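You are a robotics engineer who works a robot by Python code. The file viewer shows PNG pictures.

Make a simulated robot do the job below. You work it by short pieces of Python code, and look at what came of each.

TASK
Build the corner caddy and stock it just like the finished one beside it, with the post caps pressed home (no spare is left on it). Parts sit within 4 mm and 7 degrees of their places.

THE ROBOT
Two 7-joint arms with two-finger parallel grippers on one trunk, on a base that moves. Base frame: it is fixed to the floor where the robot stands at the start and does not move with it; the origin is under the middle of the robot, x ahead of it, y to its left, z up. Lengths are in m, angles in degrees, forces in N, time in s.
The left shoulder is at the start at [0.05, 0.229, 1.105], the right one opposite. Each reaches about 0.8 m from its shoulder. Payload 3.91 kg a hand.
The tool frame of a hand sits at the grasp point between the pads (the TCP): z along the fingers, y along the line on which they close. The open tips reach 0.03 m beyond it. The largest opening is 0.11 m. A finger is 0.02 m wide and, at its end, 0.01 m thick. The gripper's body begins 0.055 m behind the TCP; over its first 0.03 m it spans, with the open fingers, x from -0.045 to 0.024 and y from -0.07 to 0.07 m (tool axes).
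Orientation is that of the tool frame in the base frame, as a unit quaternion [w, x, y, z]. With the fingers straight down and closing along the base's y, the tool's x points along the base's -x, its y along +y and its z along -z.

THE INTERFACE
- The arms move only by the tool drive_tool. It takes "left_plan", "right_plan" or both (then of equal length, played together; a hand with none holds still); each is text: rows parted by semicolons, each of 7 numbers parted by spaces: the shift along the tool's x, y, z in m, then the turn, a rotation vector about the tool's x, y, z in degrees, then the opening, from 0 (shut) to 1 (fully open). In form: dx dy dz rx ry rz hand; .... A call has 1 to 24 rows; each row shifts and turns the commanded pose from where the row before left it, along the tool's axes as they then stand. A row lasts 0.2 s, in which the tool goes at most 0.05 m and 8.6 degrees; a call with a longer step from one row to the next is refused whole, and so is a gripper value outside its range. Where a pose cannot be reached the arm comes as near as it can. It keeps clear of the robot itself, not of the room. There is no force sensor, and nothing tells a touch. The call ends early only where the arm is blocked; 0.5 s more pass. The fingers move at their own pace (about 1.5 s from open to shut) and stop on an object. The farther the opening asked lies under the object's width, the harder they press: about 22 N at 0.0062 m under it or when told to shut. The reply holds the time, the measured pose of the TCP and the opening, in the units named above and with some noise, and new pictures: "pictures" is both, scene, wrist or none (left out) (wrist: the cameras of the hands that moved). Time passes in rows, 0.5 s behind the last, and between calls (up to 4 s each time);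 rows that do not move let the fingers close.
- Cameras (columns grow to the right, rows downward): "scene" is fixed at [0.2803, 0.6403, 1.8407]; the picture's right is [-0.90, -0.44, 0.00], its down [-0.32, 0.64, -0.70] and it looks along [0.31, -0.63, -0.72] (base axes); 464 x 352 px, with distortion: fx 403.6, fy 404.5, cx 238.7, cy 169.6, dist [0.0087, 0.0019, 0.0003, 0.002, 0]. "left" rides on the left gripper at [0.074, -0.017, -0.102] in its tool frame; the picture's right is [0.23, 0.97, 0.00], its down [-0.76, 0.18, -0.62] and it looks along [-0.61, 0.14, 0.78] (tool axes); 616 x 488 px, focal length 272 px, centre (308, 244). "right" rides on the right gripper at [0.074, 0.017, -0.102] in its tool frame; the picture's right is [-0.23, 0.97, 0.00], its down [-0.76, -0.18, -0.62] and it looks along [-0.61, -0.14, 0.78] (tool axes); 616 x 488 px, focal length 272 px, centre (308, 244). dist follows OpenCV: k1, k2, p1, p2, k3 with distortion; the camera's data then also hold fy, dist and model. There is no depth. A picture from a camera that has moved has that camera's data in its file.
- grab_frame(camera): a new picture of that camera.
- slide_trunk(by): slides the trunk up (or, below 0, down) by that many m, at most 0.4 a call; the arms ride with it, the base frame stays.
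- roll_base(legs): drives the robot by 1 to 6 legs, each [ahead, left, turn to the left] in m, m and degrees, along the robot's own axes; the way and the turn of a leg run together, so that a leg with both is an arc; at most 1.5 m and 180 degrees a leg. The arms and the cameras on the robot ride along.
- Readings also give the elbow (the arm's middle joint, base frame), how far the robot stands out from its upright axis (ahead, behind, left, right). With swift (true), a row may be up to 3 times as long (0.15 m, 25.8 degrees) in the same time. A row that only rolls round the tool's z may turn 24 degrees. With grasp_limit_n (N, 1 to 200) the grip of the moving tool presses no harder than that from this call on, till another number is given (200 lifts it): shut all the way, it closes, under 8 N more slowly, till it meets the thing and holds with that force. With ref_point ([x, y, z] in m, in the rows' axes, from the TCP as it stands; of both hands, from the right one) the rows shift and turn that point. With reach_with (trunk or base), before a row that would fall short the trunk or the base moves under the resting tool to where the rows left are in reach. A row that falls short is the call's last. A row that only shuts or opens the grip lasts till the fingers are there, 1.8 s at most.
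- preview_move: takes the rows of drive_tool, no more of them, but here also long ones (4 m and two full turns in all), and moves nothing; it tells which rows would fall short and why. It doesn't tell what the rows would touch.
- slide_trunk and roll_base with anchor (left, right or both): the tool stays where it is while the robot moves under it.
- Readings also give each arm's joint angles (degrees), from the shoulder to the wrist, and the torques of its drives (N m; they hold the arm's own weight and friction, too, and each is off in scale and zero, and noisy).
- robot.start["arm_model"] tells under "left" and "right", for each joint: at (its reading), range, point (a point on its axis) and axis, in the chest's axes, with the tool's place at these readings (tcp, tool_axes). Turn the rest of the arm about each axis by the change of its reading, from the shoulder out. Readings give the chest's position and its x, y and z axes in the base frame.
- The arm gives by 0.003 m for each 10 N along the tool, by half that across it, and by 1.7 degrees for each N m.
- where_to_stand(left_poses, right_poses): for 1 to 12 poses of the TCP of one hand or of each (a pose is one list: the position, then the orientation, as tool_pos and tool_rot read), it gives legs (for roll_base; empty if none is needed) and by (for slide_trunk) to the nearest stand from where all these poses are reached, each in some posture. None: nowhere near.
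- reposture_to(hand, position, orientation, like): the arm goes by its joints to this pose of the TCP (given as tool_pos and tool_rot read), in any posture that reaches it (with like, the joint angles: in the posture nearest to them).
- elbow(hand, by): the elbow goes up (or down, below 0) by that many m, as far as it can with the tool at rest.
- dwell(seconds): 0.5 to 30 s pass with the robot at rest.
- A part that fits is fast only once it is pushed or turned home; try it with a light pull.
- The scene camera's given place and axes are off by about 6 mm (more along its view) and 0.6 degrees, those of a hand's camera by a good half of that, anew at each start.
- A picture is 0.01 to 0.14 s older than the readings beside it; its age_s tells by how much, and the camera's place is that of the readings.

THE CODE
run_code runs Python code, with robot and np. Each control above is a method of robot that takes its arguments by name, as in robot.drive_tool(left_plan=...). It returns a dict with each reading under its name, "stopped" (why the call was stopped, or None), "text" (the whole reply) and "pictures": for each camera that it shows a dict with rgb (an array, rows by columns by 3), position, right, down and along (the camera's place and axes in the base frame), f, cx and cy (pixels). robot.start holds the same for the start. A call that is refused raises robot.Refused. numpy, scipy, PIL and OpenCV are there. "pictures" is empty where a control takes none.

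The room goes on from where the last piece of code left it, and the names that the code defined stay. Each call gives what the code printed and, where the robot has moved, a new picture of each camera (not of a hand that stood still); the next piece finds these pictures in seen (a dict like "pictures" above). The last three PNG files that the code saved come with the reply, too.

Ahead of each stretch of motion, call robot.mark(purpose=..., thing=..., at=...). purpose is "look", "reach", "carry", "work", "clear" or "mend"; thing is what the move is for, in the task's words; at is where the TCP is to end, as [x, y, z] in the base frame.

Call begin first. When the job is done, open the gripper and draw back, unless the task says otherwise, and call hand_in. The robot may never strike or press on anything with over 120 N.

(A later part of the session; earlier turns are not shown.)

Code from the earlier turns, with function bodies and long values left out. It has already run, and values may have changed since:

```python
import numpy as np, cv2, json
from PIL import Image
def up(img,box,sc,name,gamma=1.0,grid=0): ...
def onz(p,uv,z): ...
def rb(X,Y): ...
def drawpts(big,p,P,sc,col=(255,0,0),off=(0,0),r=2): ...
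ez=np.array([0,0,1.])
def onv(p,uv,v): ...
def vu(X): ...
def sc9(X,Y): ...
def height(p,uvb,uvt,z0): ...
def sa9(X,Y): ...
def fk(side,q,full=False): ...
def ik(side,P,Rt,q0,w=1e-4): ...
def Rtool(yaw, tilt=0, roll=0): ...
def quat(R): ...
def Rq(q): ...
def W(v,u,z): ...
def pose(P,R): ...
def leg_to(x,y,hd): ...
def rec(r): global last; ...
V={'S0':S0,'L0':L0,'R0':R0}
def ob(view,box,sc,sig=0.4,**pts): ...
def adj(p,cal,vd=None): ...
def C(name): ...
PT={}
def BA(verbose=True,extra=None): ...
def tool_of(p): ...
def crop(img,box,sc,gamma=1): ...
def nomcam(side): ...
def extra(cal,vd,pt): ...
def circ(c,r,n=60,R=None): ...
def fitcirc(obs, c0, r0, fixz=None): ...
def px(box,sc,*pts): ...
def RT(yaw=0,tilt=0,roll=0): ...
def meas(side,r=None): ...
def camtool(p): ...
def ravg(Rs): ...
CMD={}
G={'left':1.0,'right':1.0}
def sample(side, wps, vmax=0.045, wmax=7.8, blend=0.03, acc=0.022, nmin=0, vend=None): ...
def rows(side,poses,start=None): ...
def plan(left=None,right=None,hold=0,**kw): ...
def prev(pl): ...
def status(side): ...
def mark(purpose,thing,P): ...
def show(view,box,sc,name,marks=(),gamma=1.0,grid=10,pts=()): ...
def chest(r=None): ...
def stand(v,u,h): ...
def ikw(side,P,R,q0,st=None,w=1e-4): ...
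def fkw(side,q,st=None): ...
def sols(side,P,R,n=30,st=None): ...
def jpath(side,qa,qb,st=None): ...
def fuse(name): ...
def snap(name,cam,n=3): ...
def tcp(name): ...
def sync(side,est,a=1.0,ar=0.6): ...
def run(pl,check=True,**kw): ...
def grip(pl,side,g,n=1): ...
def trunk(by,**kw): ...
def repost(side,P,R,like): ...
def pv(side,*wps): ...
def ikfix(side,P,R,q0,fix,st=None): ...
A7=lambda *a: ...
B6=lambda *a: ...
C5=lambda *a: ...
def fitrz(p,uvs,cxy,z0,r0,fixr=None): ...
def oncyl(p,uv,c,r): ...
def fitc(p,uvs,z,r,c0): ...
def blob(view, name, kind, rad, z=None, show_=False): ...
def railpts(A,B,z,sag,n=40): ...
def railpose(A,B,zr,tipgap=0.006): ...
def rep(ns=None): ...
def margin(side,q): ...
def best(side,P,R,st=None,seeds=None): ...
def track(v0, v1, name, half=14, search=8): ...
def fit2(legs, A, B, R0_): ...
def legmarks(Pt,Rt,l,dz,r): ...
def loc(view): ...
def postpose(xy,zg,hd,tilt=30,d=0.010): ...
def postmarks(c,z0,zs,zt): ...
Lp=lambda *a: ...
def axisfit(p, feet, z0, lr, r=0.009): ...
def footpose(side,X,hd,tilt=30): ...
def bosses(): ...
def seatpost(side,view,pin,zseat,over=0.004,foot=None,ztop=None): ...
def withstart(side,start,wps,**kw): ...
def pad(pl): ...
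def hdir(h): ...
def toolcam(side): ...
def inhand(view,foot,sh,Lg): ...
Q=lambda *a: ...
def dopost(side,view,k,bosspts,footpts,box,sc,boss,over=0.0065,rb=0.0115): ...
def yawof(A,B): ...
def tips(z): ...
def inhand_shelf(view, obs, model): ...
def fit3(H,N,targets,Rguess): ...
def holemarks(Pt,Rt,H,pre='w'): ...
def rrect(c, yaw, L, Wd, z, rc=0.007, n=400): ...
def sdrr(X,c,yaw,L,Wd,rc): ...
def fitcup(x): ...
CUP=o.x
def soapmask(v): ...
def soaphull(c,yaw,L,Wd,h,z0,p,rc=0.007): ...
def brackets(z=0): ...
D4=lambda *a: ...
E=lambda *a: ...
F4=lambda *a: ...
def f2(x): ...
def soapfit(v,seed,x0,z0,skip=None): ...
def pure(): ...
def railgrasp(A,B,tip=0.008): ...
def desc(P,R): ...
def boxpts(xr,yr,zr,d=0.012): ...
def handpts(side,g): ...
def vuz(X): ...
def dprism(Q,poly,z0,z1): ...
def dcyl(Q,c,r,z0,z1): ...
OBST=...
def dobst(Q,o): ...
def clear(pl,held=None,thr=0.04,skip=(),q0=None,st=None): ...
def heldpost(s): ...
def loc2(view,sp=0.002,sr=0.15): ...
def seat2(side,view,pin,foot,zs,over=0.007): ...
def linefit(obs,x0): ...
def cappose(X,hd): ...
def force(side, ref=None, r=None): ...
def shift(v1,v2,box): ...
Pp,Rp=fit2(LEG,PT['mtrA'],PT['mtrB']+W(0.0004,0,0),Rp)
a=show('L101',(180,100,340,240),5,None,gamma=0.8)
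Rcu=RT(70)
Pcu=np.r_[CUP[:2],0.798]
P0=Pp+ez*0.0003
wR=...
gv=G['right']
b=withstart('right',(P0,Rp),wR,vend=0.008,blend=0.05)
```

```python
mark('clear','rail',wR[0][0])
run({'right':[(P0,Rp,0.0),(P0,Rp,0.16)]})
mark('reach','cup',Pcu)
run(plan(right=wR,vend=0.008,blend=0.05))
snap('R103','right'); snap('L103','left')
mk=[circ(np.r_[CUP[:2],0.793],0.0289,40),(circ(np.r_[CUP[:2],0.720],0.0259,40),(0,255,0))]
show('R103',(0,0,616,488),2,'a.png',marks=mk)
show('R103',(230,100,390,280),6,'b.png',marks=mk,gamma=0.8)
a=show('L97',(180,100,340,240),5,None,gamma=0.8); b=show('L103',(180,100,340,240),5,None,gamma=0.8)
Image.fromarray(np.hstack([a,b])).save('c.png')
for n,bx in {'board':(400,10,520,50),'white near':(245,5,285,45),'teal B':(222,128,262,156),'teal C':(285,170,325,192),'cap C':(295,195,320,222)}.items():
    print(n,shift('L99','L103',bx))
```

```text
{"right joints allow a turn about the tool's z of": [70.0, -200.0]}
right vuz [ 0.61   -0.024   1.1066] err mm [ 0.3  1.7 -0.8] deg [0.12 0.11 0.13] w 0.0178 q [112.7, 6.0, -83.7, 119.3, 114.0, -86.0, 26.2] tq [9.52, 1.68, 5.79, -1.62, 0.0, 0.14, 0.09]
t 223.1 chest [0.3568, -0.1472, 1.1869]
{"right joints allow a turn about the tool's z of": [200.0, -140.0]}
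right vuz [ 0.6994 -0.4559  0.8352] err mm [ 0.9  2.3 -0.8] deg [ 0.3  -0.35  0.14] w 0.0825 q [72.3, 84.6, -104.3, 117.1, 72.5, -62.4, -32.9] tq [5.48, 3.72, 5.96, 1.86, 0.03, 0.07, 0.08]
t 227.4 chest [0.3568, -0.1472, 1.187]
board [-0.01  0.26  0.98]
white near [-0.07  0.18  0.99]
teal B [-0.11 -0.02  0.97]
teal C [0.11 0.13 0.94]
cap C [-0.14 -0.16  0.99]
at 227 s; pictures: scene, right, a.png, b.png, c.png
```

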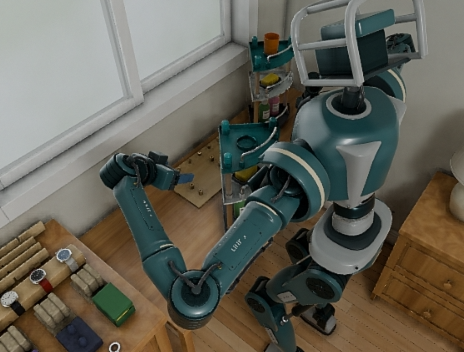

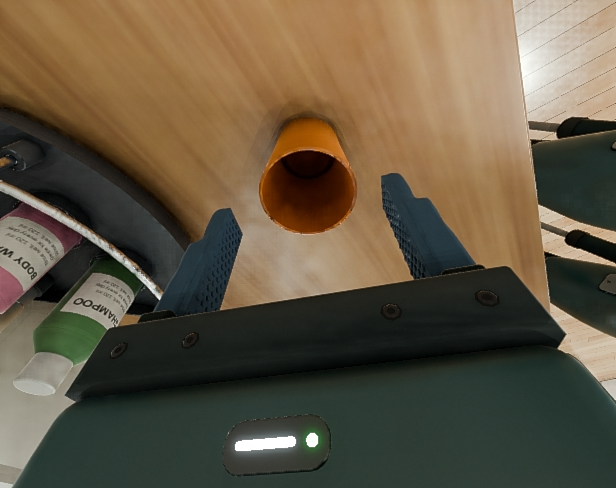

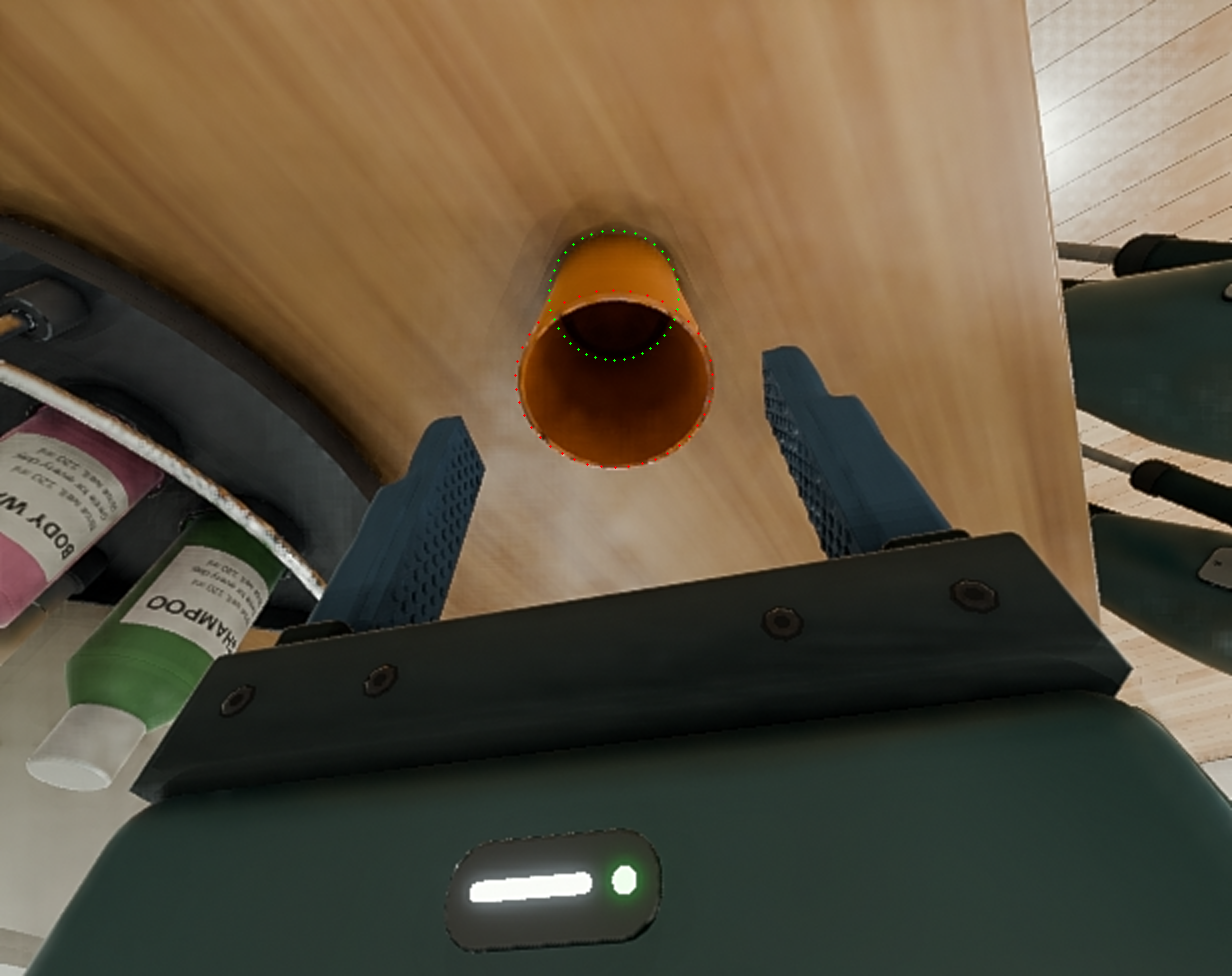

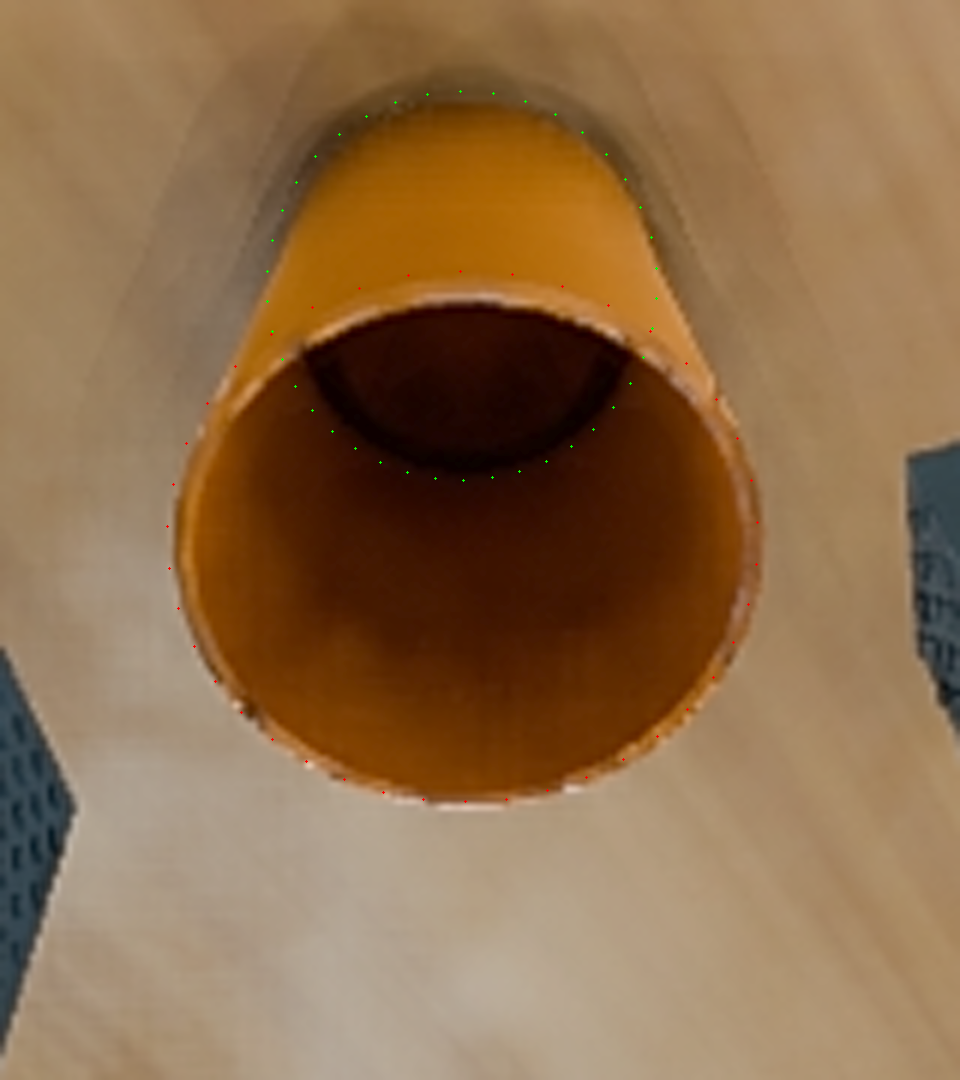

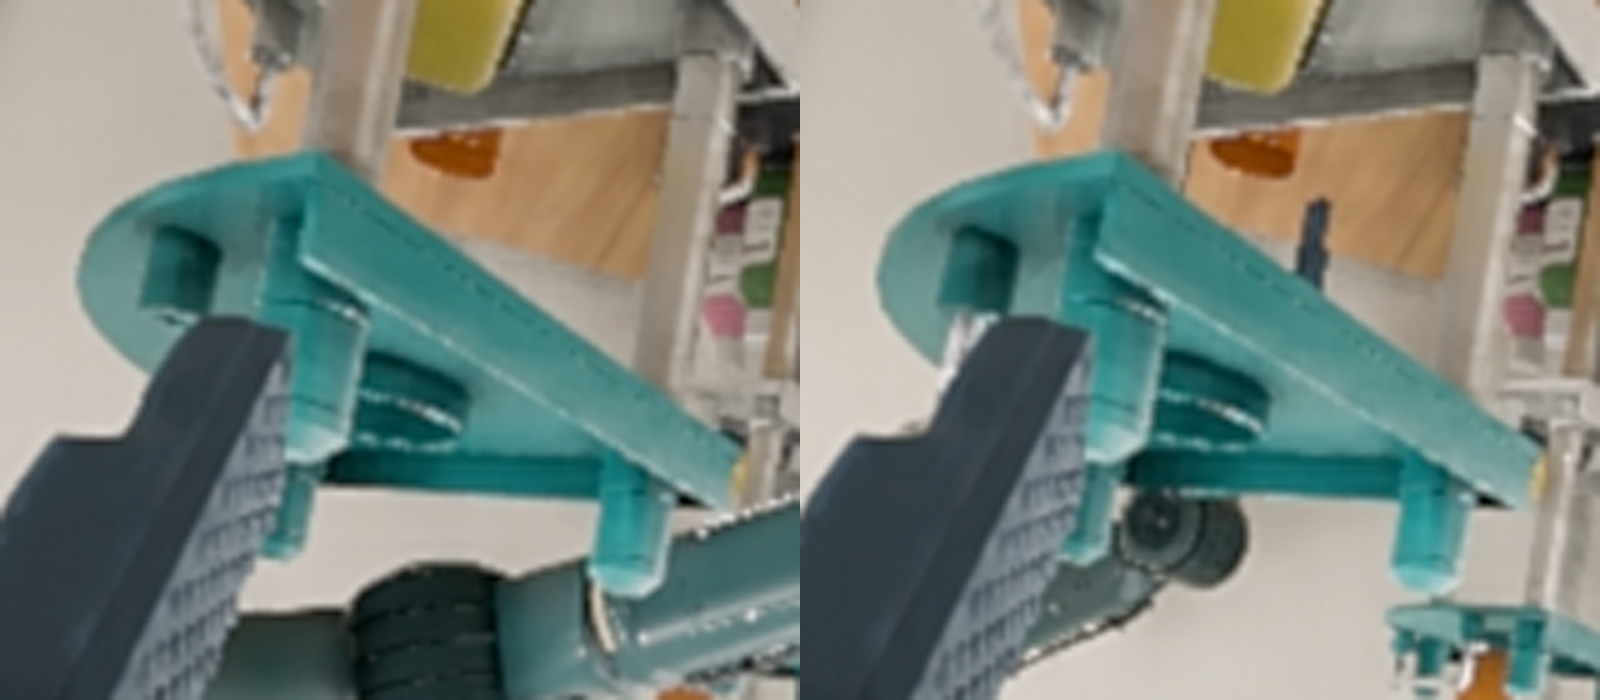

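```python
p=C('R103'); b=(230,100); Pt,Rt=tcp('R103')
rim=px(b,6,(175,545),(205,430),(300,337),(400,292),(470,285),(560,300),(670,360),(740,450),(762,545),(735,660),(640,755),(470,808),(320,772),(210,672))
x,e=fitcirc([(p,rim)],np.r_[CUP[:2],0.793],0.0289,0.793); print(vu(x[:3]),x[3],e)
bot=px(b,6,(315,185),(360,130),(460,100),(555,120),(620,180))
print(fitrz(p,bot,x[:3],0.721,0.0259,None), [np.linalg.norm(onz(p,uv,0.7205)[:2]-x[:2]).round(4) for uv in bot])
sync('right',(Pt,Rt),1,0.6)
Pcu=np.r_[x[:2],0.797]
pl=plan(right=[(Pcu+ez*0.02,Rcu,0.72),(Pcu,Rcu,0.62)],vmax=0.014,acc=0.008,vend=0.003); grip(pl,'right',0.54); grip(pl,'right',0.45)
run(pl)
snap('R104','right')
mk=[circ(x[:3],x[3],40),(circ(np.r_[x[:2],0.720],0.0255,40),(0,255,0))]
show('R104',(210,110,410,310),5,'b.png',marks=mk,gamma=0.8)
```

```text
[ 0.6986 -0.457   0.793 ] 0.02871040244900219 0.1748453437706564
(array([0.7138, 0.0247]), np.float64(0.27023529655381334)) [np.float64(0.025), np.float64(0.0262), np.float64(0.0261), np.float64(0.0262), np.float64(0.0257)]
{"right joints allow a turn about the tool's z of": [200.0, -140.0]}
right vuz [ 0.6976 -0.4565  0.7971] err mm [-1.   0.5  0.1] deg [-0.01 -0.16  0.14] w 0.0562 q [67.9, 80.7, -106.3, 112.8, 69.4, -57.1, -31.0] tq [6.27, 4.37, 5.47, 1.94, 0.01, 0.04, 0.08]
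t 229.8 chest [0.3568, -0.1472, 1.1871]
at 230 s; pictures: scene, right, b.png
```

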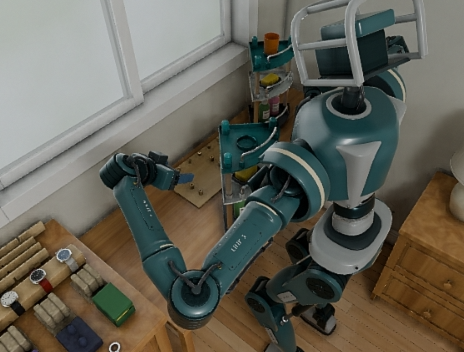

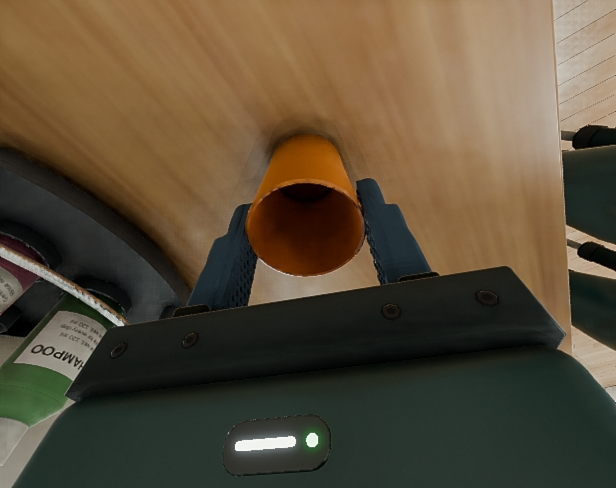

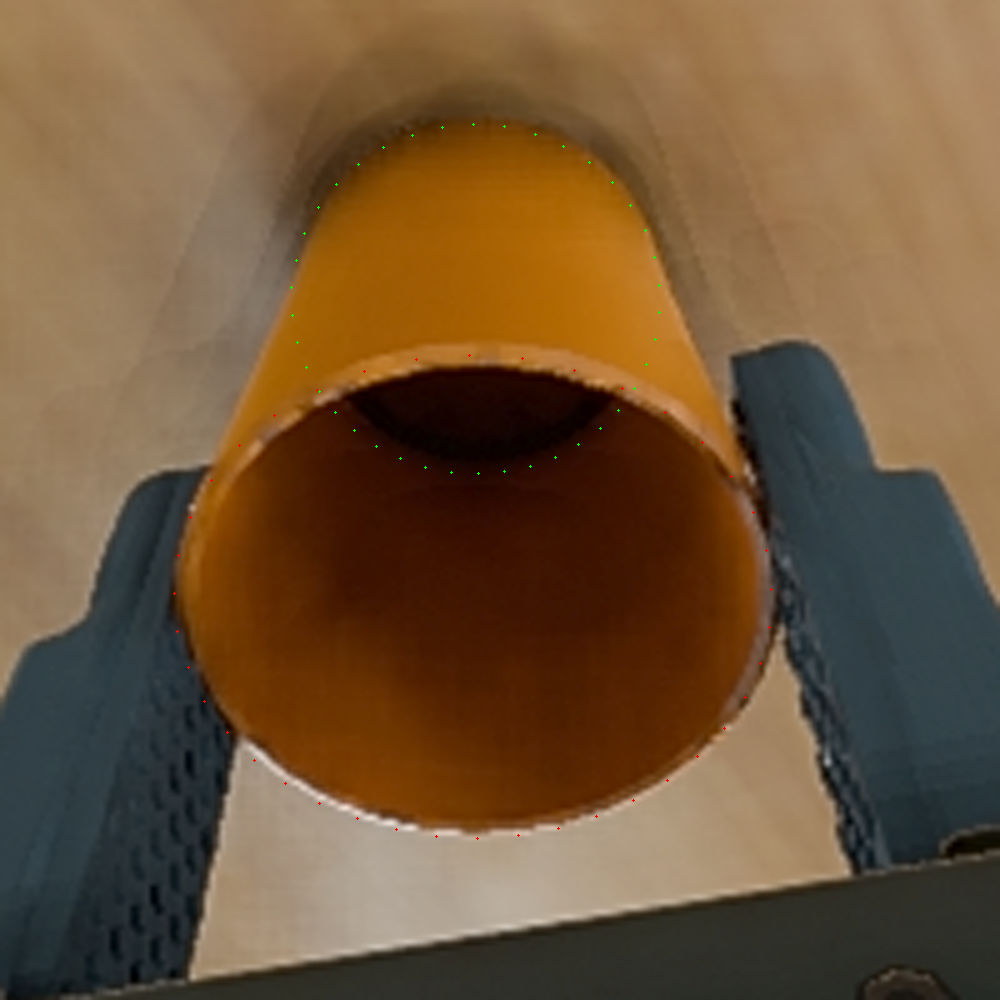

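```python
p=C('R104'); b=(210,110); Pt,Rt=tcp('R104')
rim=px(b,5,(176,590),(200,490),(290,405),(390,355),(480,343),(570,355),(670,402),(745,480),(778,580),(750,695),(640,795),(480,835),(330,805),(240,740))
x,e=fitcirc([(p,rim)],np.r_[CUP[:2],0.793],0.0289,0.793); print(vu(x[:3]),x[3],e)
bot=px(b,5,(312,215),(345,165),(400,132),(480,118),(560,135),(615,178),(645,230))
cb,e=fitc(p,bot,0.7205,0.0257,x[:3]); print(vu(cb),e)
CUPT=(x[:3]-Pt)@Rt; CUPB=(np.r_[(cb[:2]+x[:2])/2,0.7203]-Pt)@Rt; print(CUPT,CUPB,(cb-Pt)@Rt)
CUPP=np.vstack([circ(CUPB,0.026,12),circ(CUPT,0.029,12),circ((CUPT+CUPB)/2,0.0275,12)])
OBST.pop('cup',None)
PH=PT['mring']+ez*0.008-Rcu@CUPB
P0=CMD['right'][0]
wR=[(P0+ez*0.08,Rcu,0.45),(W(0.705,-0.40,1.04),Rcu,0.45),(W(0.705,-0.25,1.185),Rcu,0.45),(PH+W(0.005,-0.01,0.045),Rcu,0.45),(PH+ez*0.015,Rcu,0.45),(PH,Rcu,0.45)]
pl=plan(right=wR,vend=0.006,blend=0.05)
clear({'right':pl['right'],'left':[(*CMD['left'],0.66)]*len(pl['right'])},held={'right':CUPP},thr=0.05); prev(pl);
```

```text
[ 0.6979 -0.4574  0.793 ] 0.02888860707872349 0.18586763686972335
[ 0.6982 -0.4578  0.7205] 0.2546915260523588
[ 0.0007 -0.0008  0.004 ] [ 0.0008 -0.0009  0.0767] [ 0.0009 -0.0011  0.0765]
right n 19 end q [112.   9. -83. 109. 114. -92.  32.] min margin 7 elbow [ 0.716 -0.325  1.307]
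left n 19 end q [107.  97. -92. 118. -41.  80. 118.] min margin 26 elbow [0.409 0.473 1.18 ]
arms (0.186, 18, 'upper', 'body')
   ('right', 'held', 'caddy') (0.001, 18)
   ('right', 'held', 'postA') (0.02, 13)
   ('right', 'held', 'rail3') (0.024, 17)
   ('right', 'fing', 'rail3') (0.025, 18)
   ('right', 'fing', 'postC') (0.04, 18)
   ('right', 'held', 'postC') (0.044, 16)
   ('right', 'fing', 'caddy') (0.048, 18)
19 rows: every row is in reach
at 230 s; pictures: scene
```

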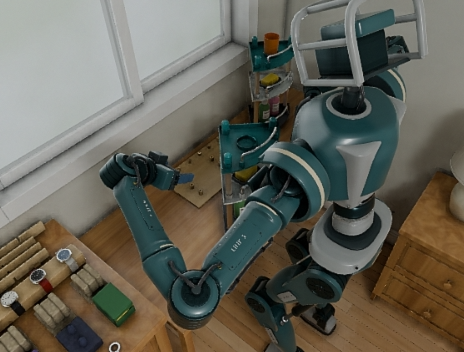

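```python
mark('carry','cup',PH-ez*0.018)
run(pl)
snap('R105','right'); snap('L105','left')
Pt,Rt=tcp('R105')
mk=[circ(PT['mring'],0.0278,60),(circ(Pt+Rt@CUPB,0.0257,40),(0,255,0)),(circ(Pt+Rt@CUPT,0.0289,40),(0,255,255))]
show('R105',(0,0,616,488),2,'a.png',marks=mk+[circ(PT['mt'+k]+ez*0.0295,0.0058,20) for k in 'ABC'],pts=['mtrA','mtrB'])
show('R105',(245,110,370,200),10,'b.png',marks=mk,gamma=0.8)
show('L105',(215,160,295,250),11,'c.png',marks=mk,gamma=0.8)
```

```text
{"right joints allow a turn about the tool's z of": [180.0, -210.0]}
right vuz [ 0.6724 -0.027   1.137 ] err mm [-1.5  1.  -0.6] deg [-0.01 -0.16  0.14] w 0.056 q [115.6, 9.6, -85.9, 108.8, 116.6, -89.5, 30.2] tq [10.32, 2.71, 6.33, -2.02, 0.0, 0.13, 0.08]
t 234.1 chest [0.3568, -0.1472, 1.1864]
at 234 s; pictures: scene, right, a.png, b.png, c.png
```

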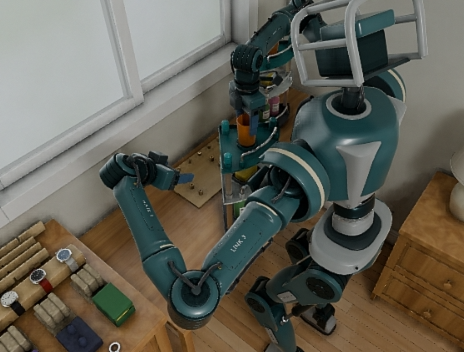

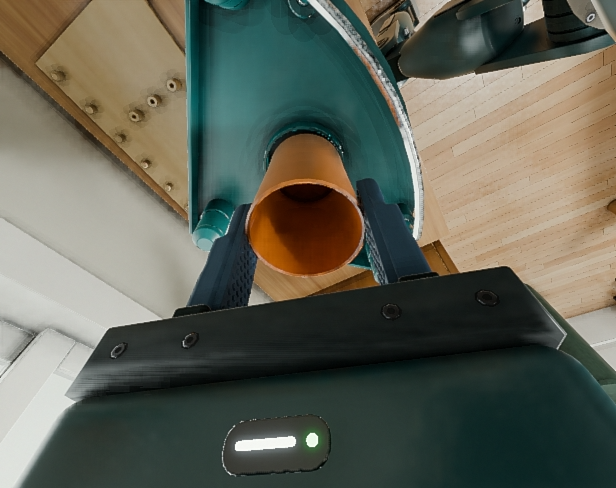

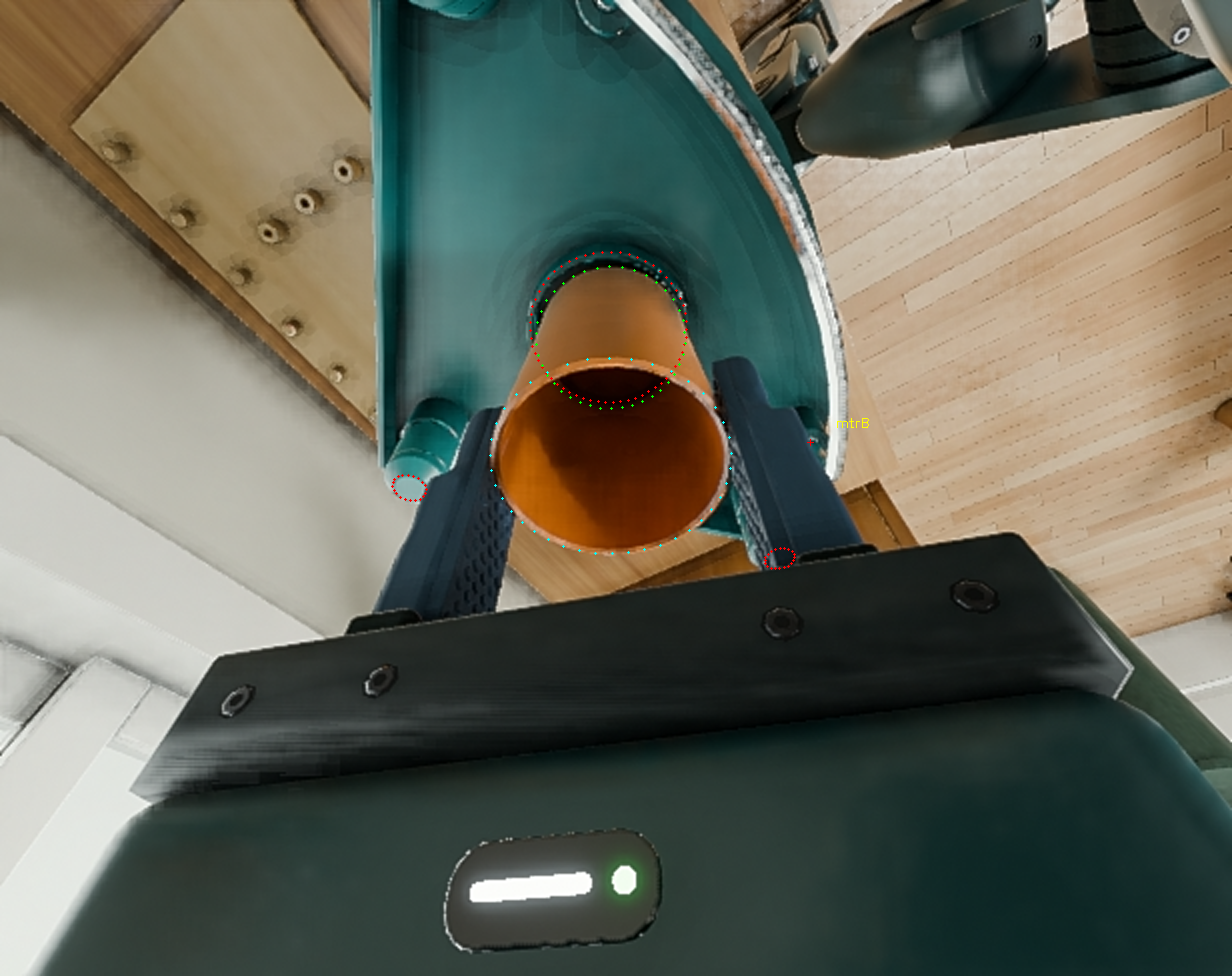

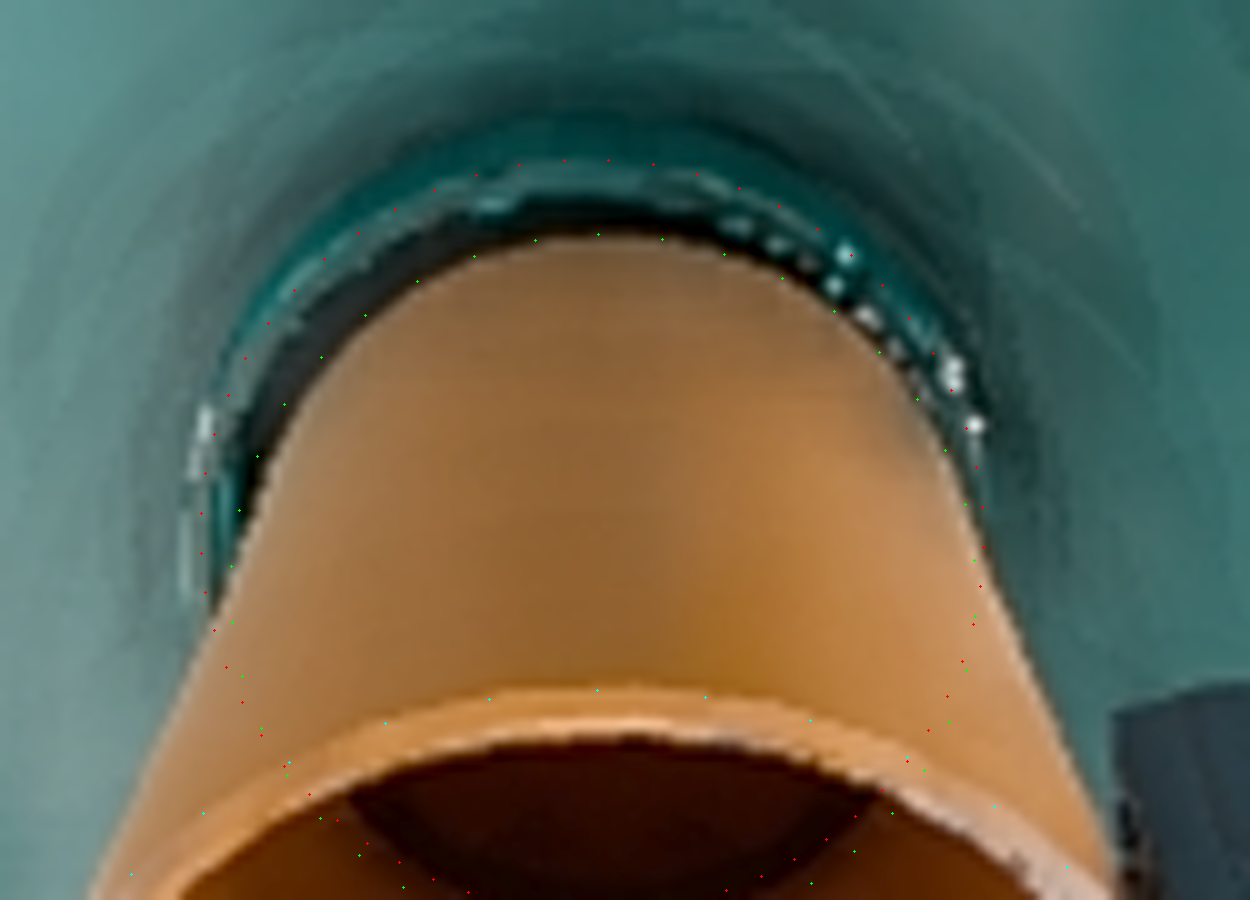

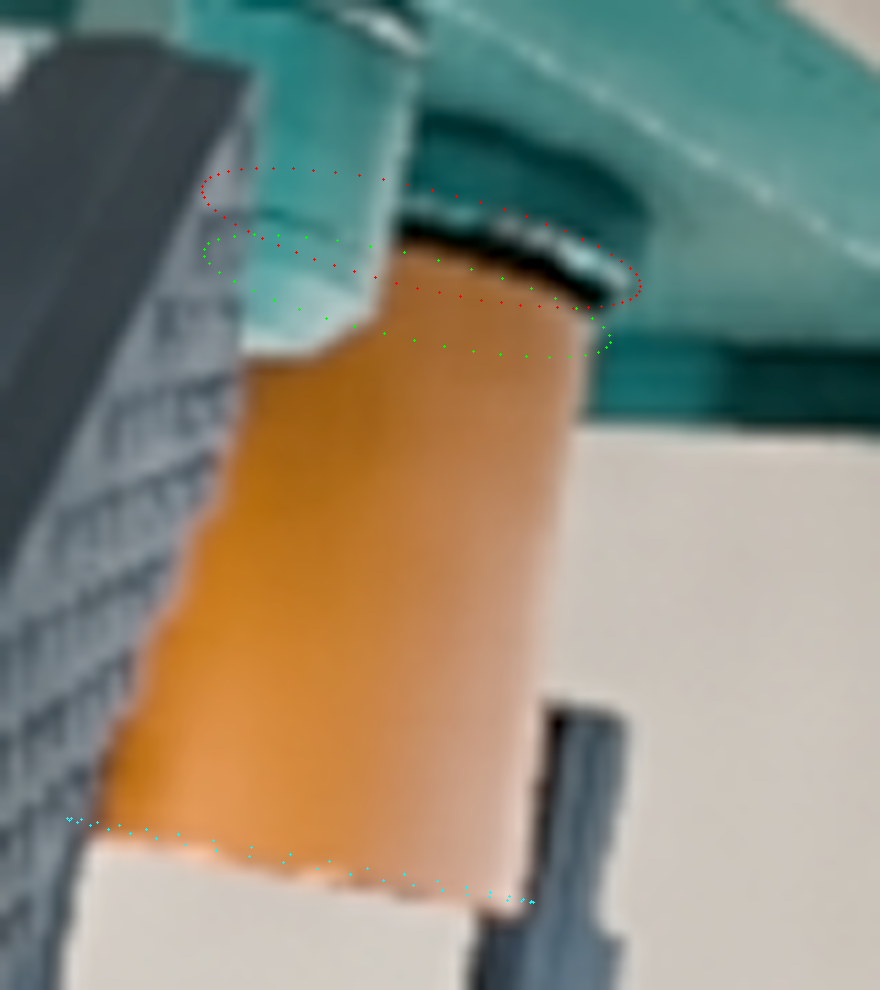

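```python
p=C('R105'); b=(245,110)
rp=px(b,10,(195,560),(205,470),(240,380),(300,300),(400,225),(500,190),(600,178),(700,190),(790,228),(880,305),(945,400),(975,480))
cp=px(b,10,(275,470),(300,405),(365,322),(475,257),(600,234),(724,254),(835,310),(915,395),(945,455))
cb,e=fitc(p,cp,(Pt+Rt@CUPB)[2],0.0257,PT['mring']); print(vu(cb),e,vu(cb-(Pt+Rt@CUPB))*1000)
y,e=fitcirc([(p,cp)],cb,0.0257,cb[2]); print(vu(y[:3]),y[3],e)
for z in (1.053,1.055):
    c,e=fitc(p,rp,z,0.0278,PT['mring']); print(z,vu(c-PT['mring'])*1000,'cup-ring',vu(cb-c)*1000,e)
    y,e=fitcirc([(p,rp)],c,0.0278,z); print(vu(y[:3]),y[3],e)
```

```text
[ 0.6736 -0.0279  1.0607] 0.37512952813880507 [-0.3265  0.4918  0.    ]
[ 0.6727 -0.0293  1.0607] 0.024403783828467192 0.12778609344710115
1.053 [0.7644 0.7542 0.0604] cup-ring [-1.5839  0.4661  7.6645] 0.1612150002498842
[ 0.6753 -0.0281  1.053 ] 0.028077891985903554 0.12362847694878941
1.055 [0.4564 0.3897 2.0604] cup-ring [-1.2759  0.8305  5.6645] 0.12261780570676739
[ 0.6748 -0.0288  1.055 ] 0.027776138541932473 0.12229981638577109
at 234 s; pictures: none, as the robot has not moved
```

```python
sync('right',(Pt,Rt),1.0,0.6)
P1=Pt+W(0.0013,-0.0004,0); R1=CMD['right'][1]; zc=(R1@CUPB)[2]
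run(plan(right=[(np.r_[P1[:2],1.058-zc],R1,0.45),(np.r_[P1[:2],1.049-zc],R1,0.45)],vmax=0.004,acc=0.004,blend=0.001))
print(force('right',V['R105']['read']))
snap('R106','right'); snap('L106','left')
show('R106',(245,110,370,200),10,'b.png',gamma=0.8)
a=show('L105',(215,160,295,250),9,None,gamma=0.8); b=show('L106',(215,160,295,250),9,None,gamma=0.8); Image.fromarray(np.hstack([a,b])).save('c.png')
```

```text
{"right joints allow a turn about the tool's z of": [180.0, -210.0]}
right vuz [ 0.676  -0.029   1.1256] err mm [ 1.4 -1.3 -0.1] deg [ 0.02  0.04 -0.07] w 0.056 q [114.4, 9.6, -86.9, 109.5, 115.1, -88.6, 30.4] tq [10.59, 2.14, 6.28, -1.8, 0.07, 0.11, 0.06]
t 235.2 chest [0.3568, -0.1472, 1.1864]
[ 1.  -0.4  0. ]
at 235 s; pictures: scene, right, b.png, c.png
```

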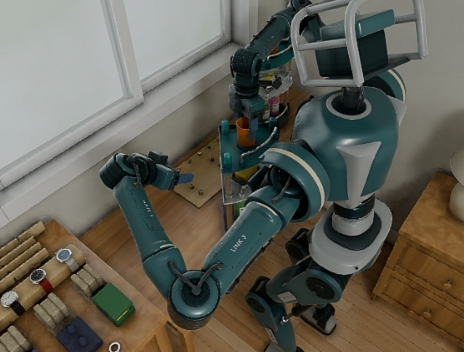

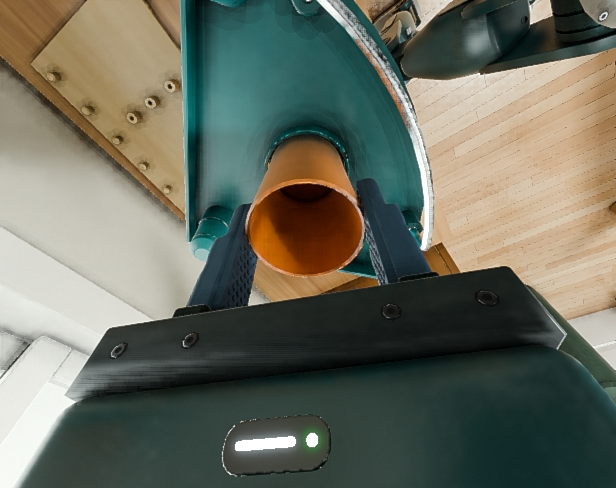

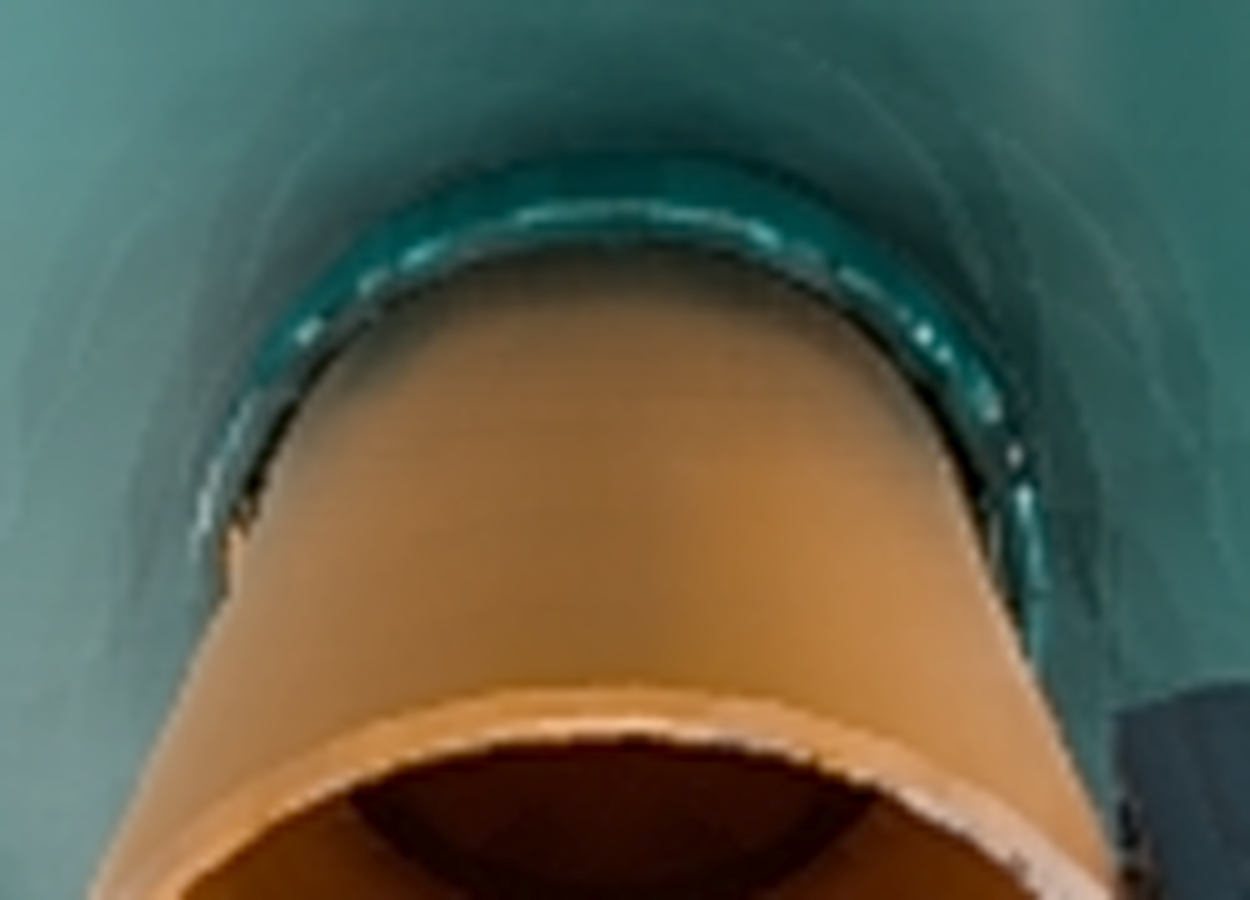

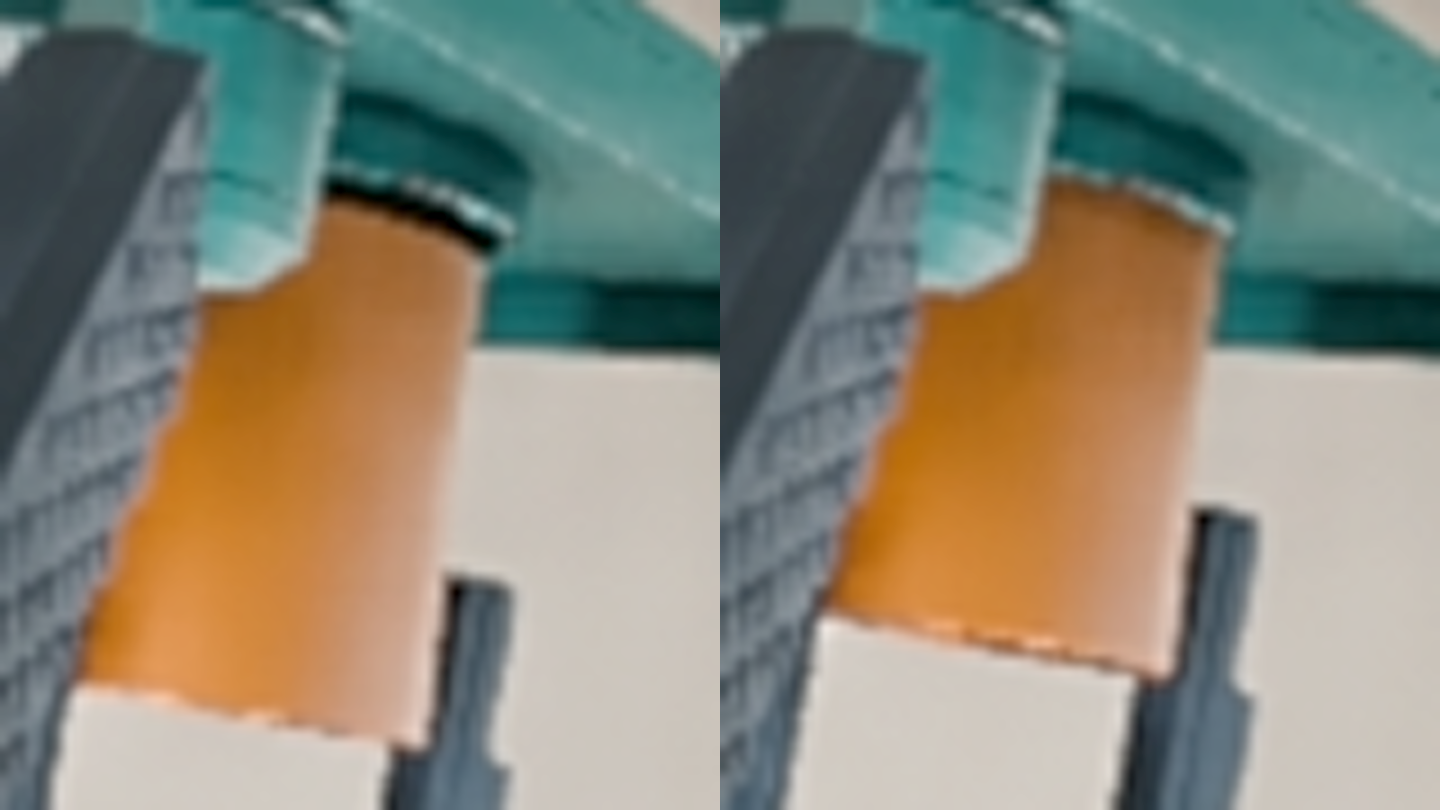

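```python
P1=P1+W(-0.0005,0,0)
run(plan(right=[(np.r_[P1[:2],1.0400-zc],R1,0.45)],vmax=0.004,acc=0.004,vend=0.002))
print(force('right',V['R105']['read']))
snap('R107','right'); snap('L107','left')
print(vu(tcp('R107')[0]+tcp('R107')[1]@CUPB))
show('R107',(245,110,370,200),8,'b.png',gamma=0.8)
show('scene' if False else 'L107',(180,100,380,260),6,'c.png',gamma=0.8)
```

```text
{"right joints allow a turn about the tool's z of": [180.0, -210.0]}
right vuz [ 0.6747 -0.0277  1.1212] err mm [ 0.6 -0.1  4.5] deg [ 0.02  0.04 -0.07] w 0.056 q [113.9, 9.6, -87.4, 110.0, 114.4, -88.0, 30.7] tq [8.33, 0.52, 4.15, -1.3, -0.04, 0.17, 0.05]
t 236.0 chest [0.3564, -0.1472, 1.1866]
[ 0.6 -3.   9.1]
[ 0.6759 -0.0291  1.044 ]
at 236 s; pictures: scene, right, b.png, c.png
```

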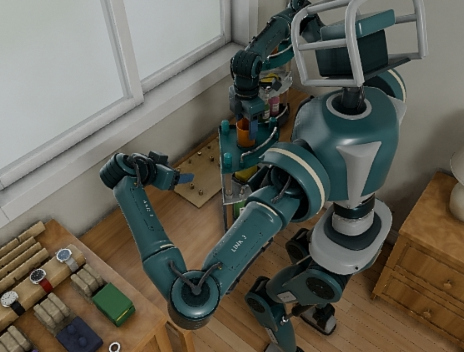

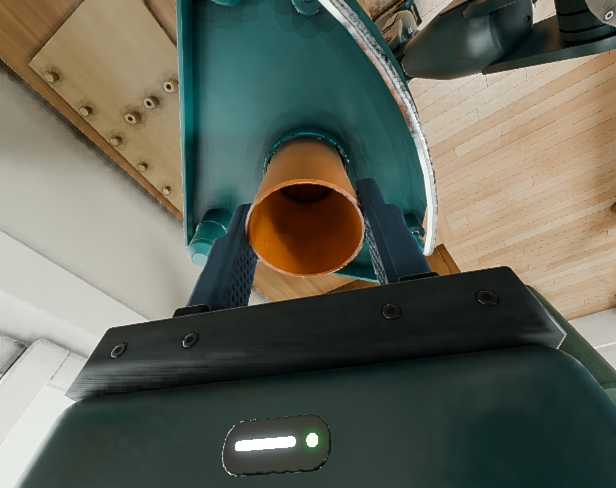

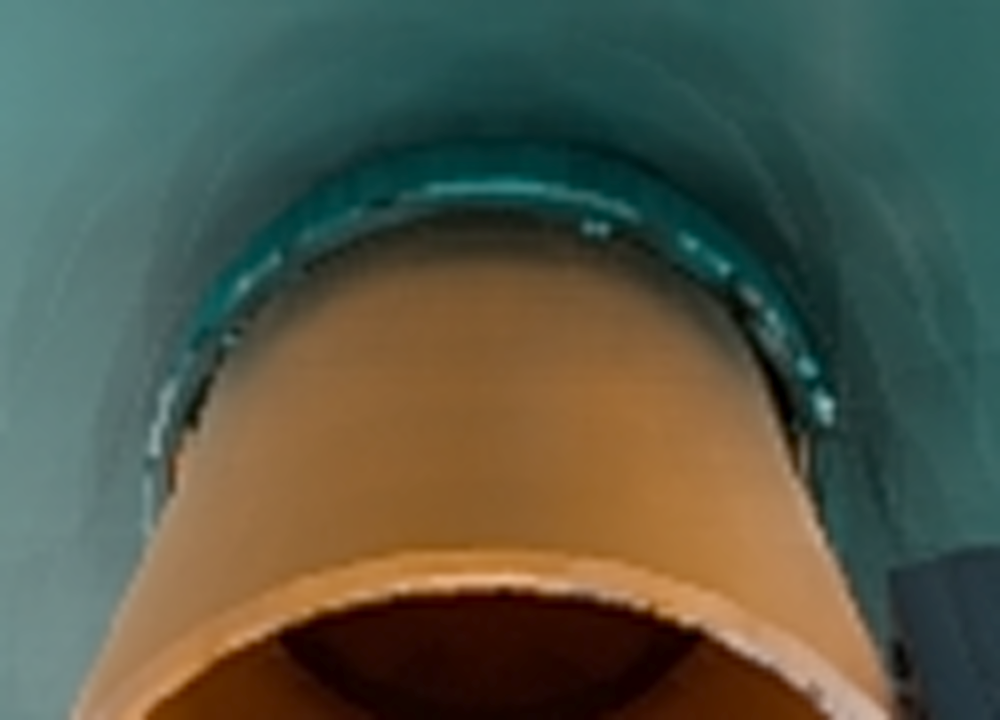

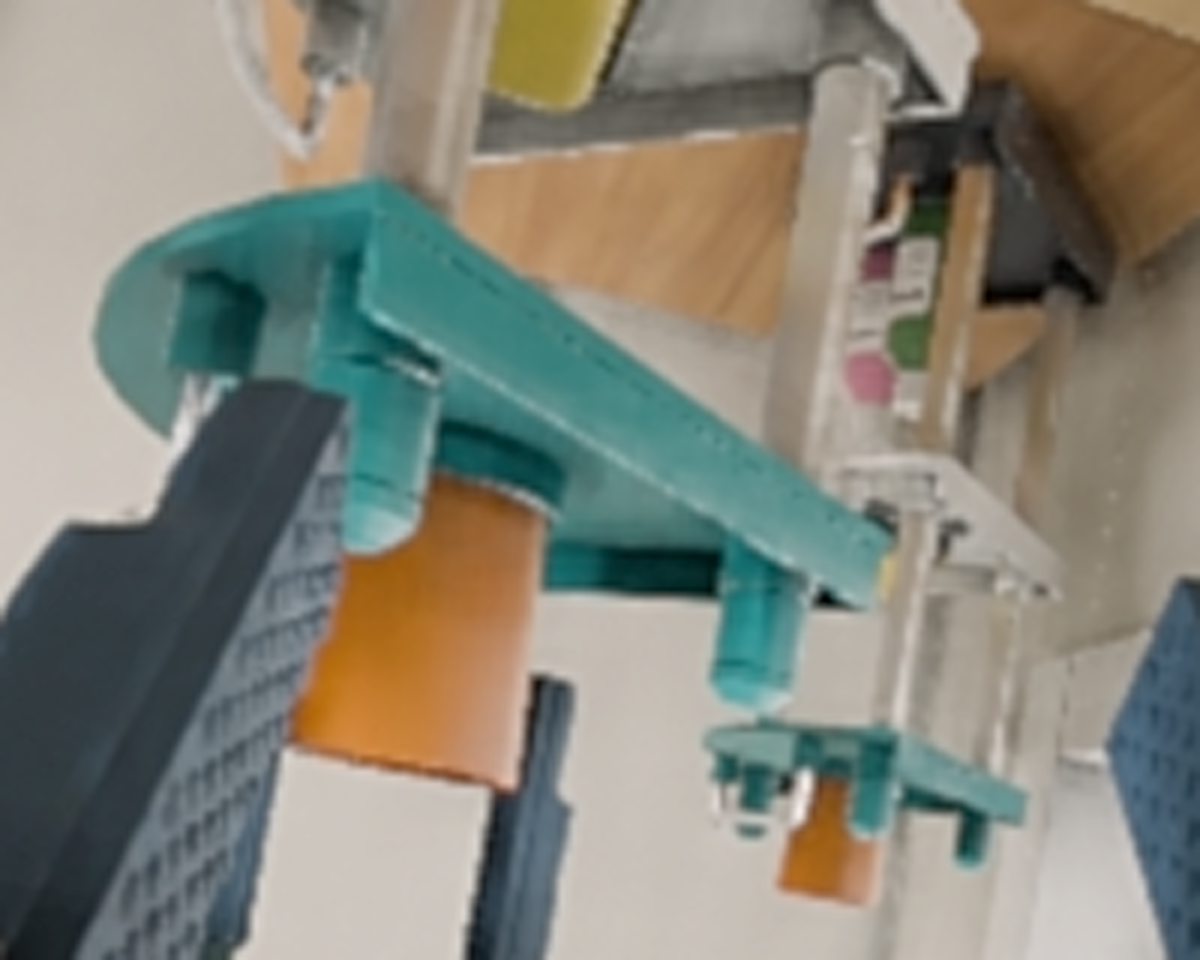

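```python
OBST['cup']=('c',vu(PT['mring'])[:2],0.029,1.04,1.118)
P0=np.r_[P1[:2],1.0438-zc]
wR=[(P0+ez*0.06,R1,0.70),(W(0.69,-0.17,1.18),RT(75,15),0.8),(W(0.70,-0.32,1.14),RT(80,42),0.9)]
gv=G['right']; G['right']=0.7; b=withstart('right',(P0,R1),wR,blend=0.04); G['right']=gv
clear({'right':b},thr=0.04); prev({'right':b})
mark('clear','cup',wR[-1][0])
run({'right':[(P0,R1,0.45),(P0,R1,0.70)]})
run(plan(right=wR,blend=0.04))
snap('R108','right'); snap('L108','left'); snap('S108','scene')
show('R108',(0,0,616,330),2,'a.png',gamma=0.85)
show('L108',(150,0,420,270),4,'b.png',gamma=0.85)
up(V['S108']['rgb'],(190,20,320,250),5,'c.png',gamma=0.7)
```

```text
right n 10 end q [ 97.  92. -76. 128. 131. -75. -42.] min margin 12 elbow [ 0.44  -0.606  1.192]
   ('right', 'fing', 'cup') (0.009, 0)
   ('right', 'fing', 'rail3') (0.023, 0)
   ('right', 'fing', 'postC') (0.029, 0)
10 rows: every row is in reach
{"right joints allow a turn about the tool's z of": [180.0, -210.0]}
right vuz [ 0.6746 -0.0283  1.1217] err mm [ 0.5 -0.6  1.2] deg [ 0.02  0.04 -0.07] w 0.0773 q [114.0, 9.7, -87.3, 110.1, 114.5, -88.2, 30.8] tq [11.17, 1.59, 6.45, -2.19, 0.14, -0.03, 0.0]
t 236.7 chest [0.3568, -0.1472, 1.1864]
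{"right joints allow a turn about the tool's z of": [210.0, -130.0]}
right vuz [ 0.7003 -0.3204  1.1398] err mm [ 0.3 -0.4 -0.2] deg [ 0.12  0.17 -0.25] w 0.0992 q [89.7, 92.3, -69.5, 127.7, 130.8, -74.2, -42.2] tq [4.97, -0.32, 5.91, -0.86, 0.39, 0.43, 0.08]
t 239.1 chest [0.3553, -0.1469, 1.1877]
at 239 s; pictures: scene, right, a.png, b.png, c.png
```

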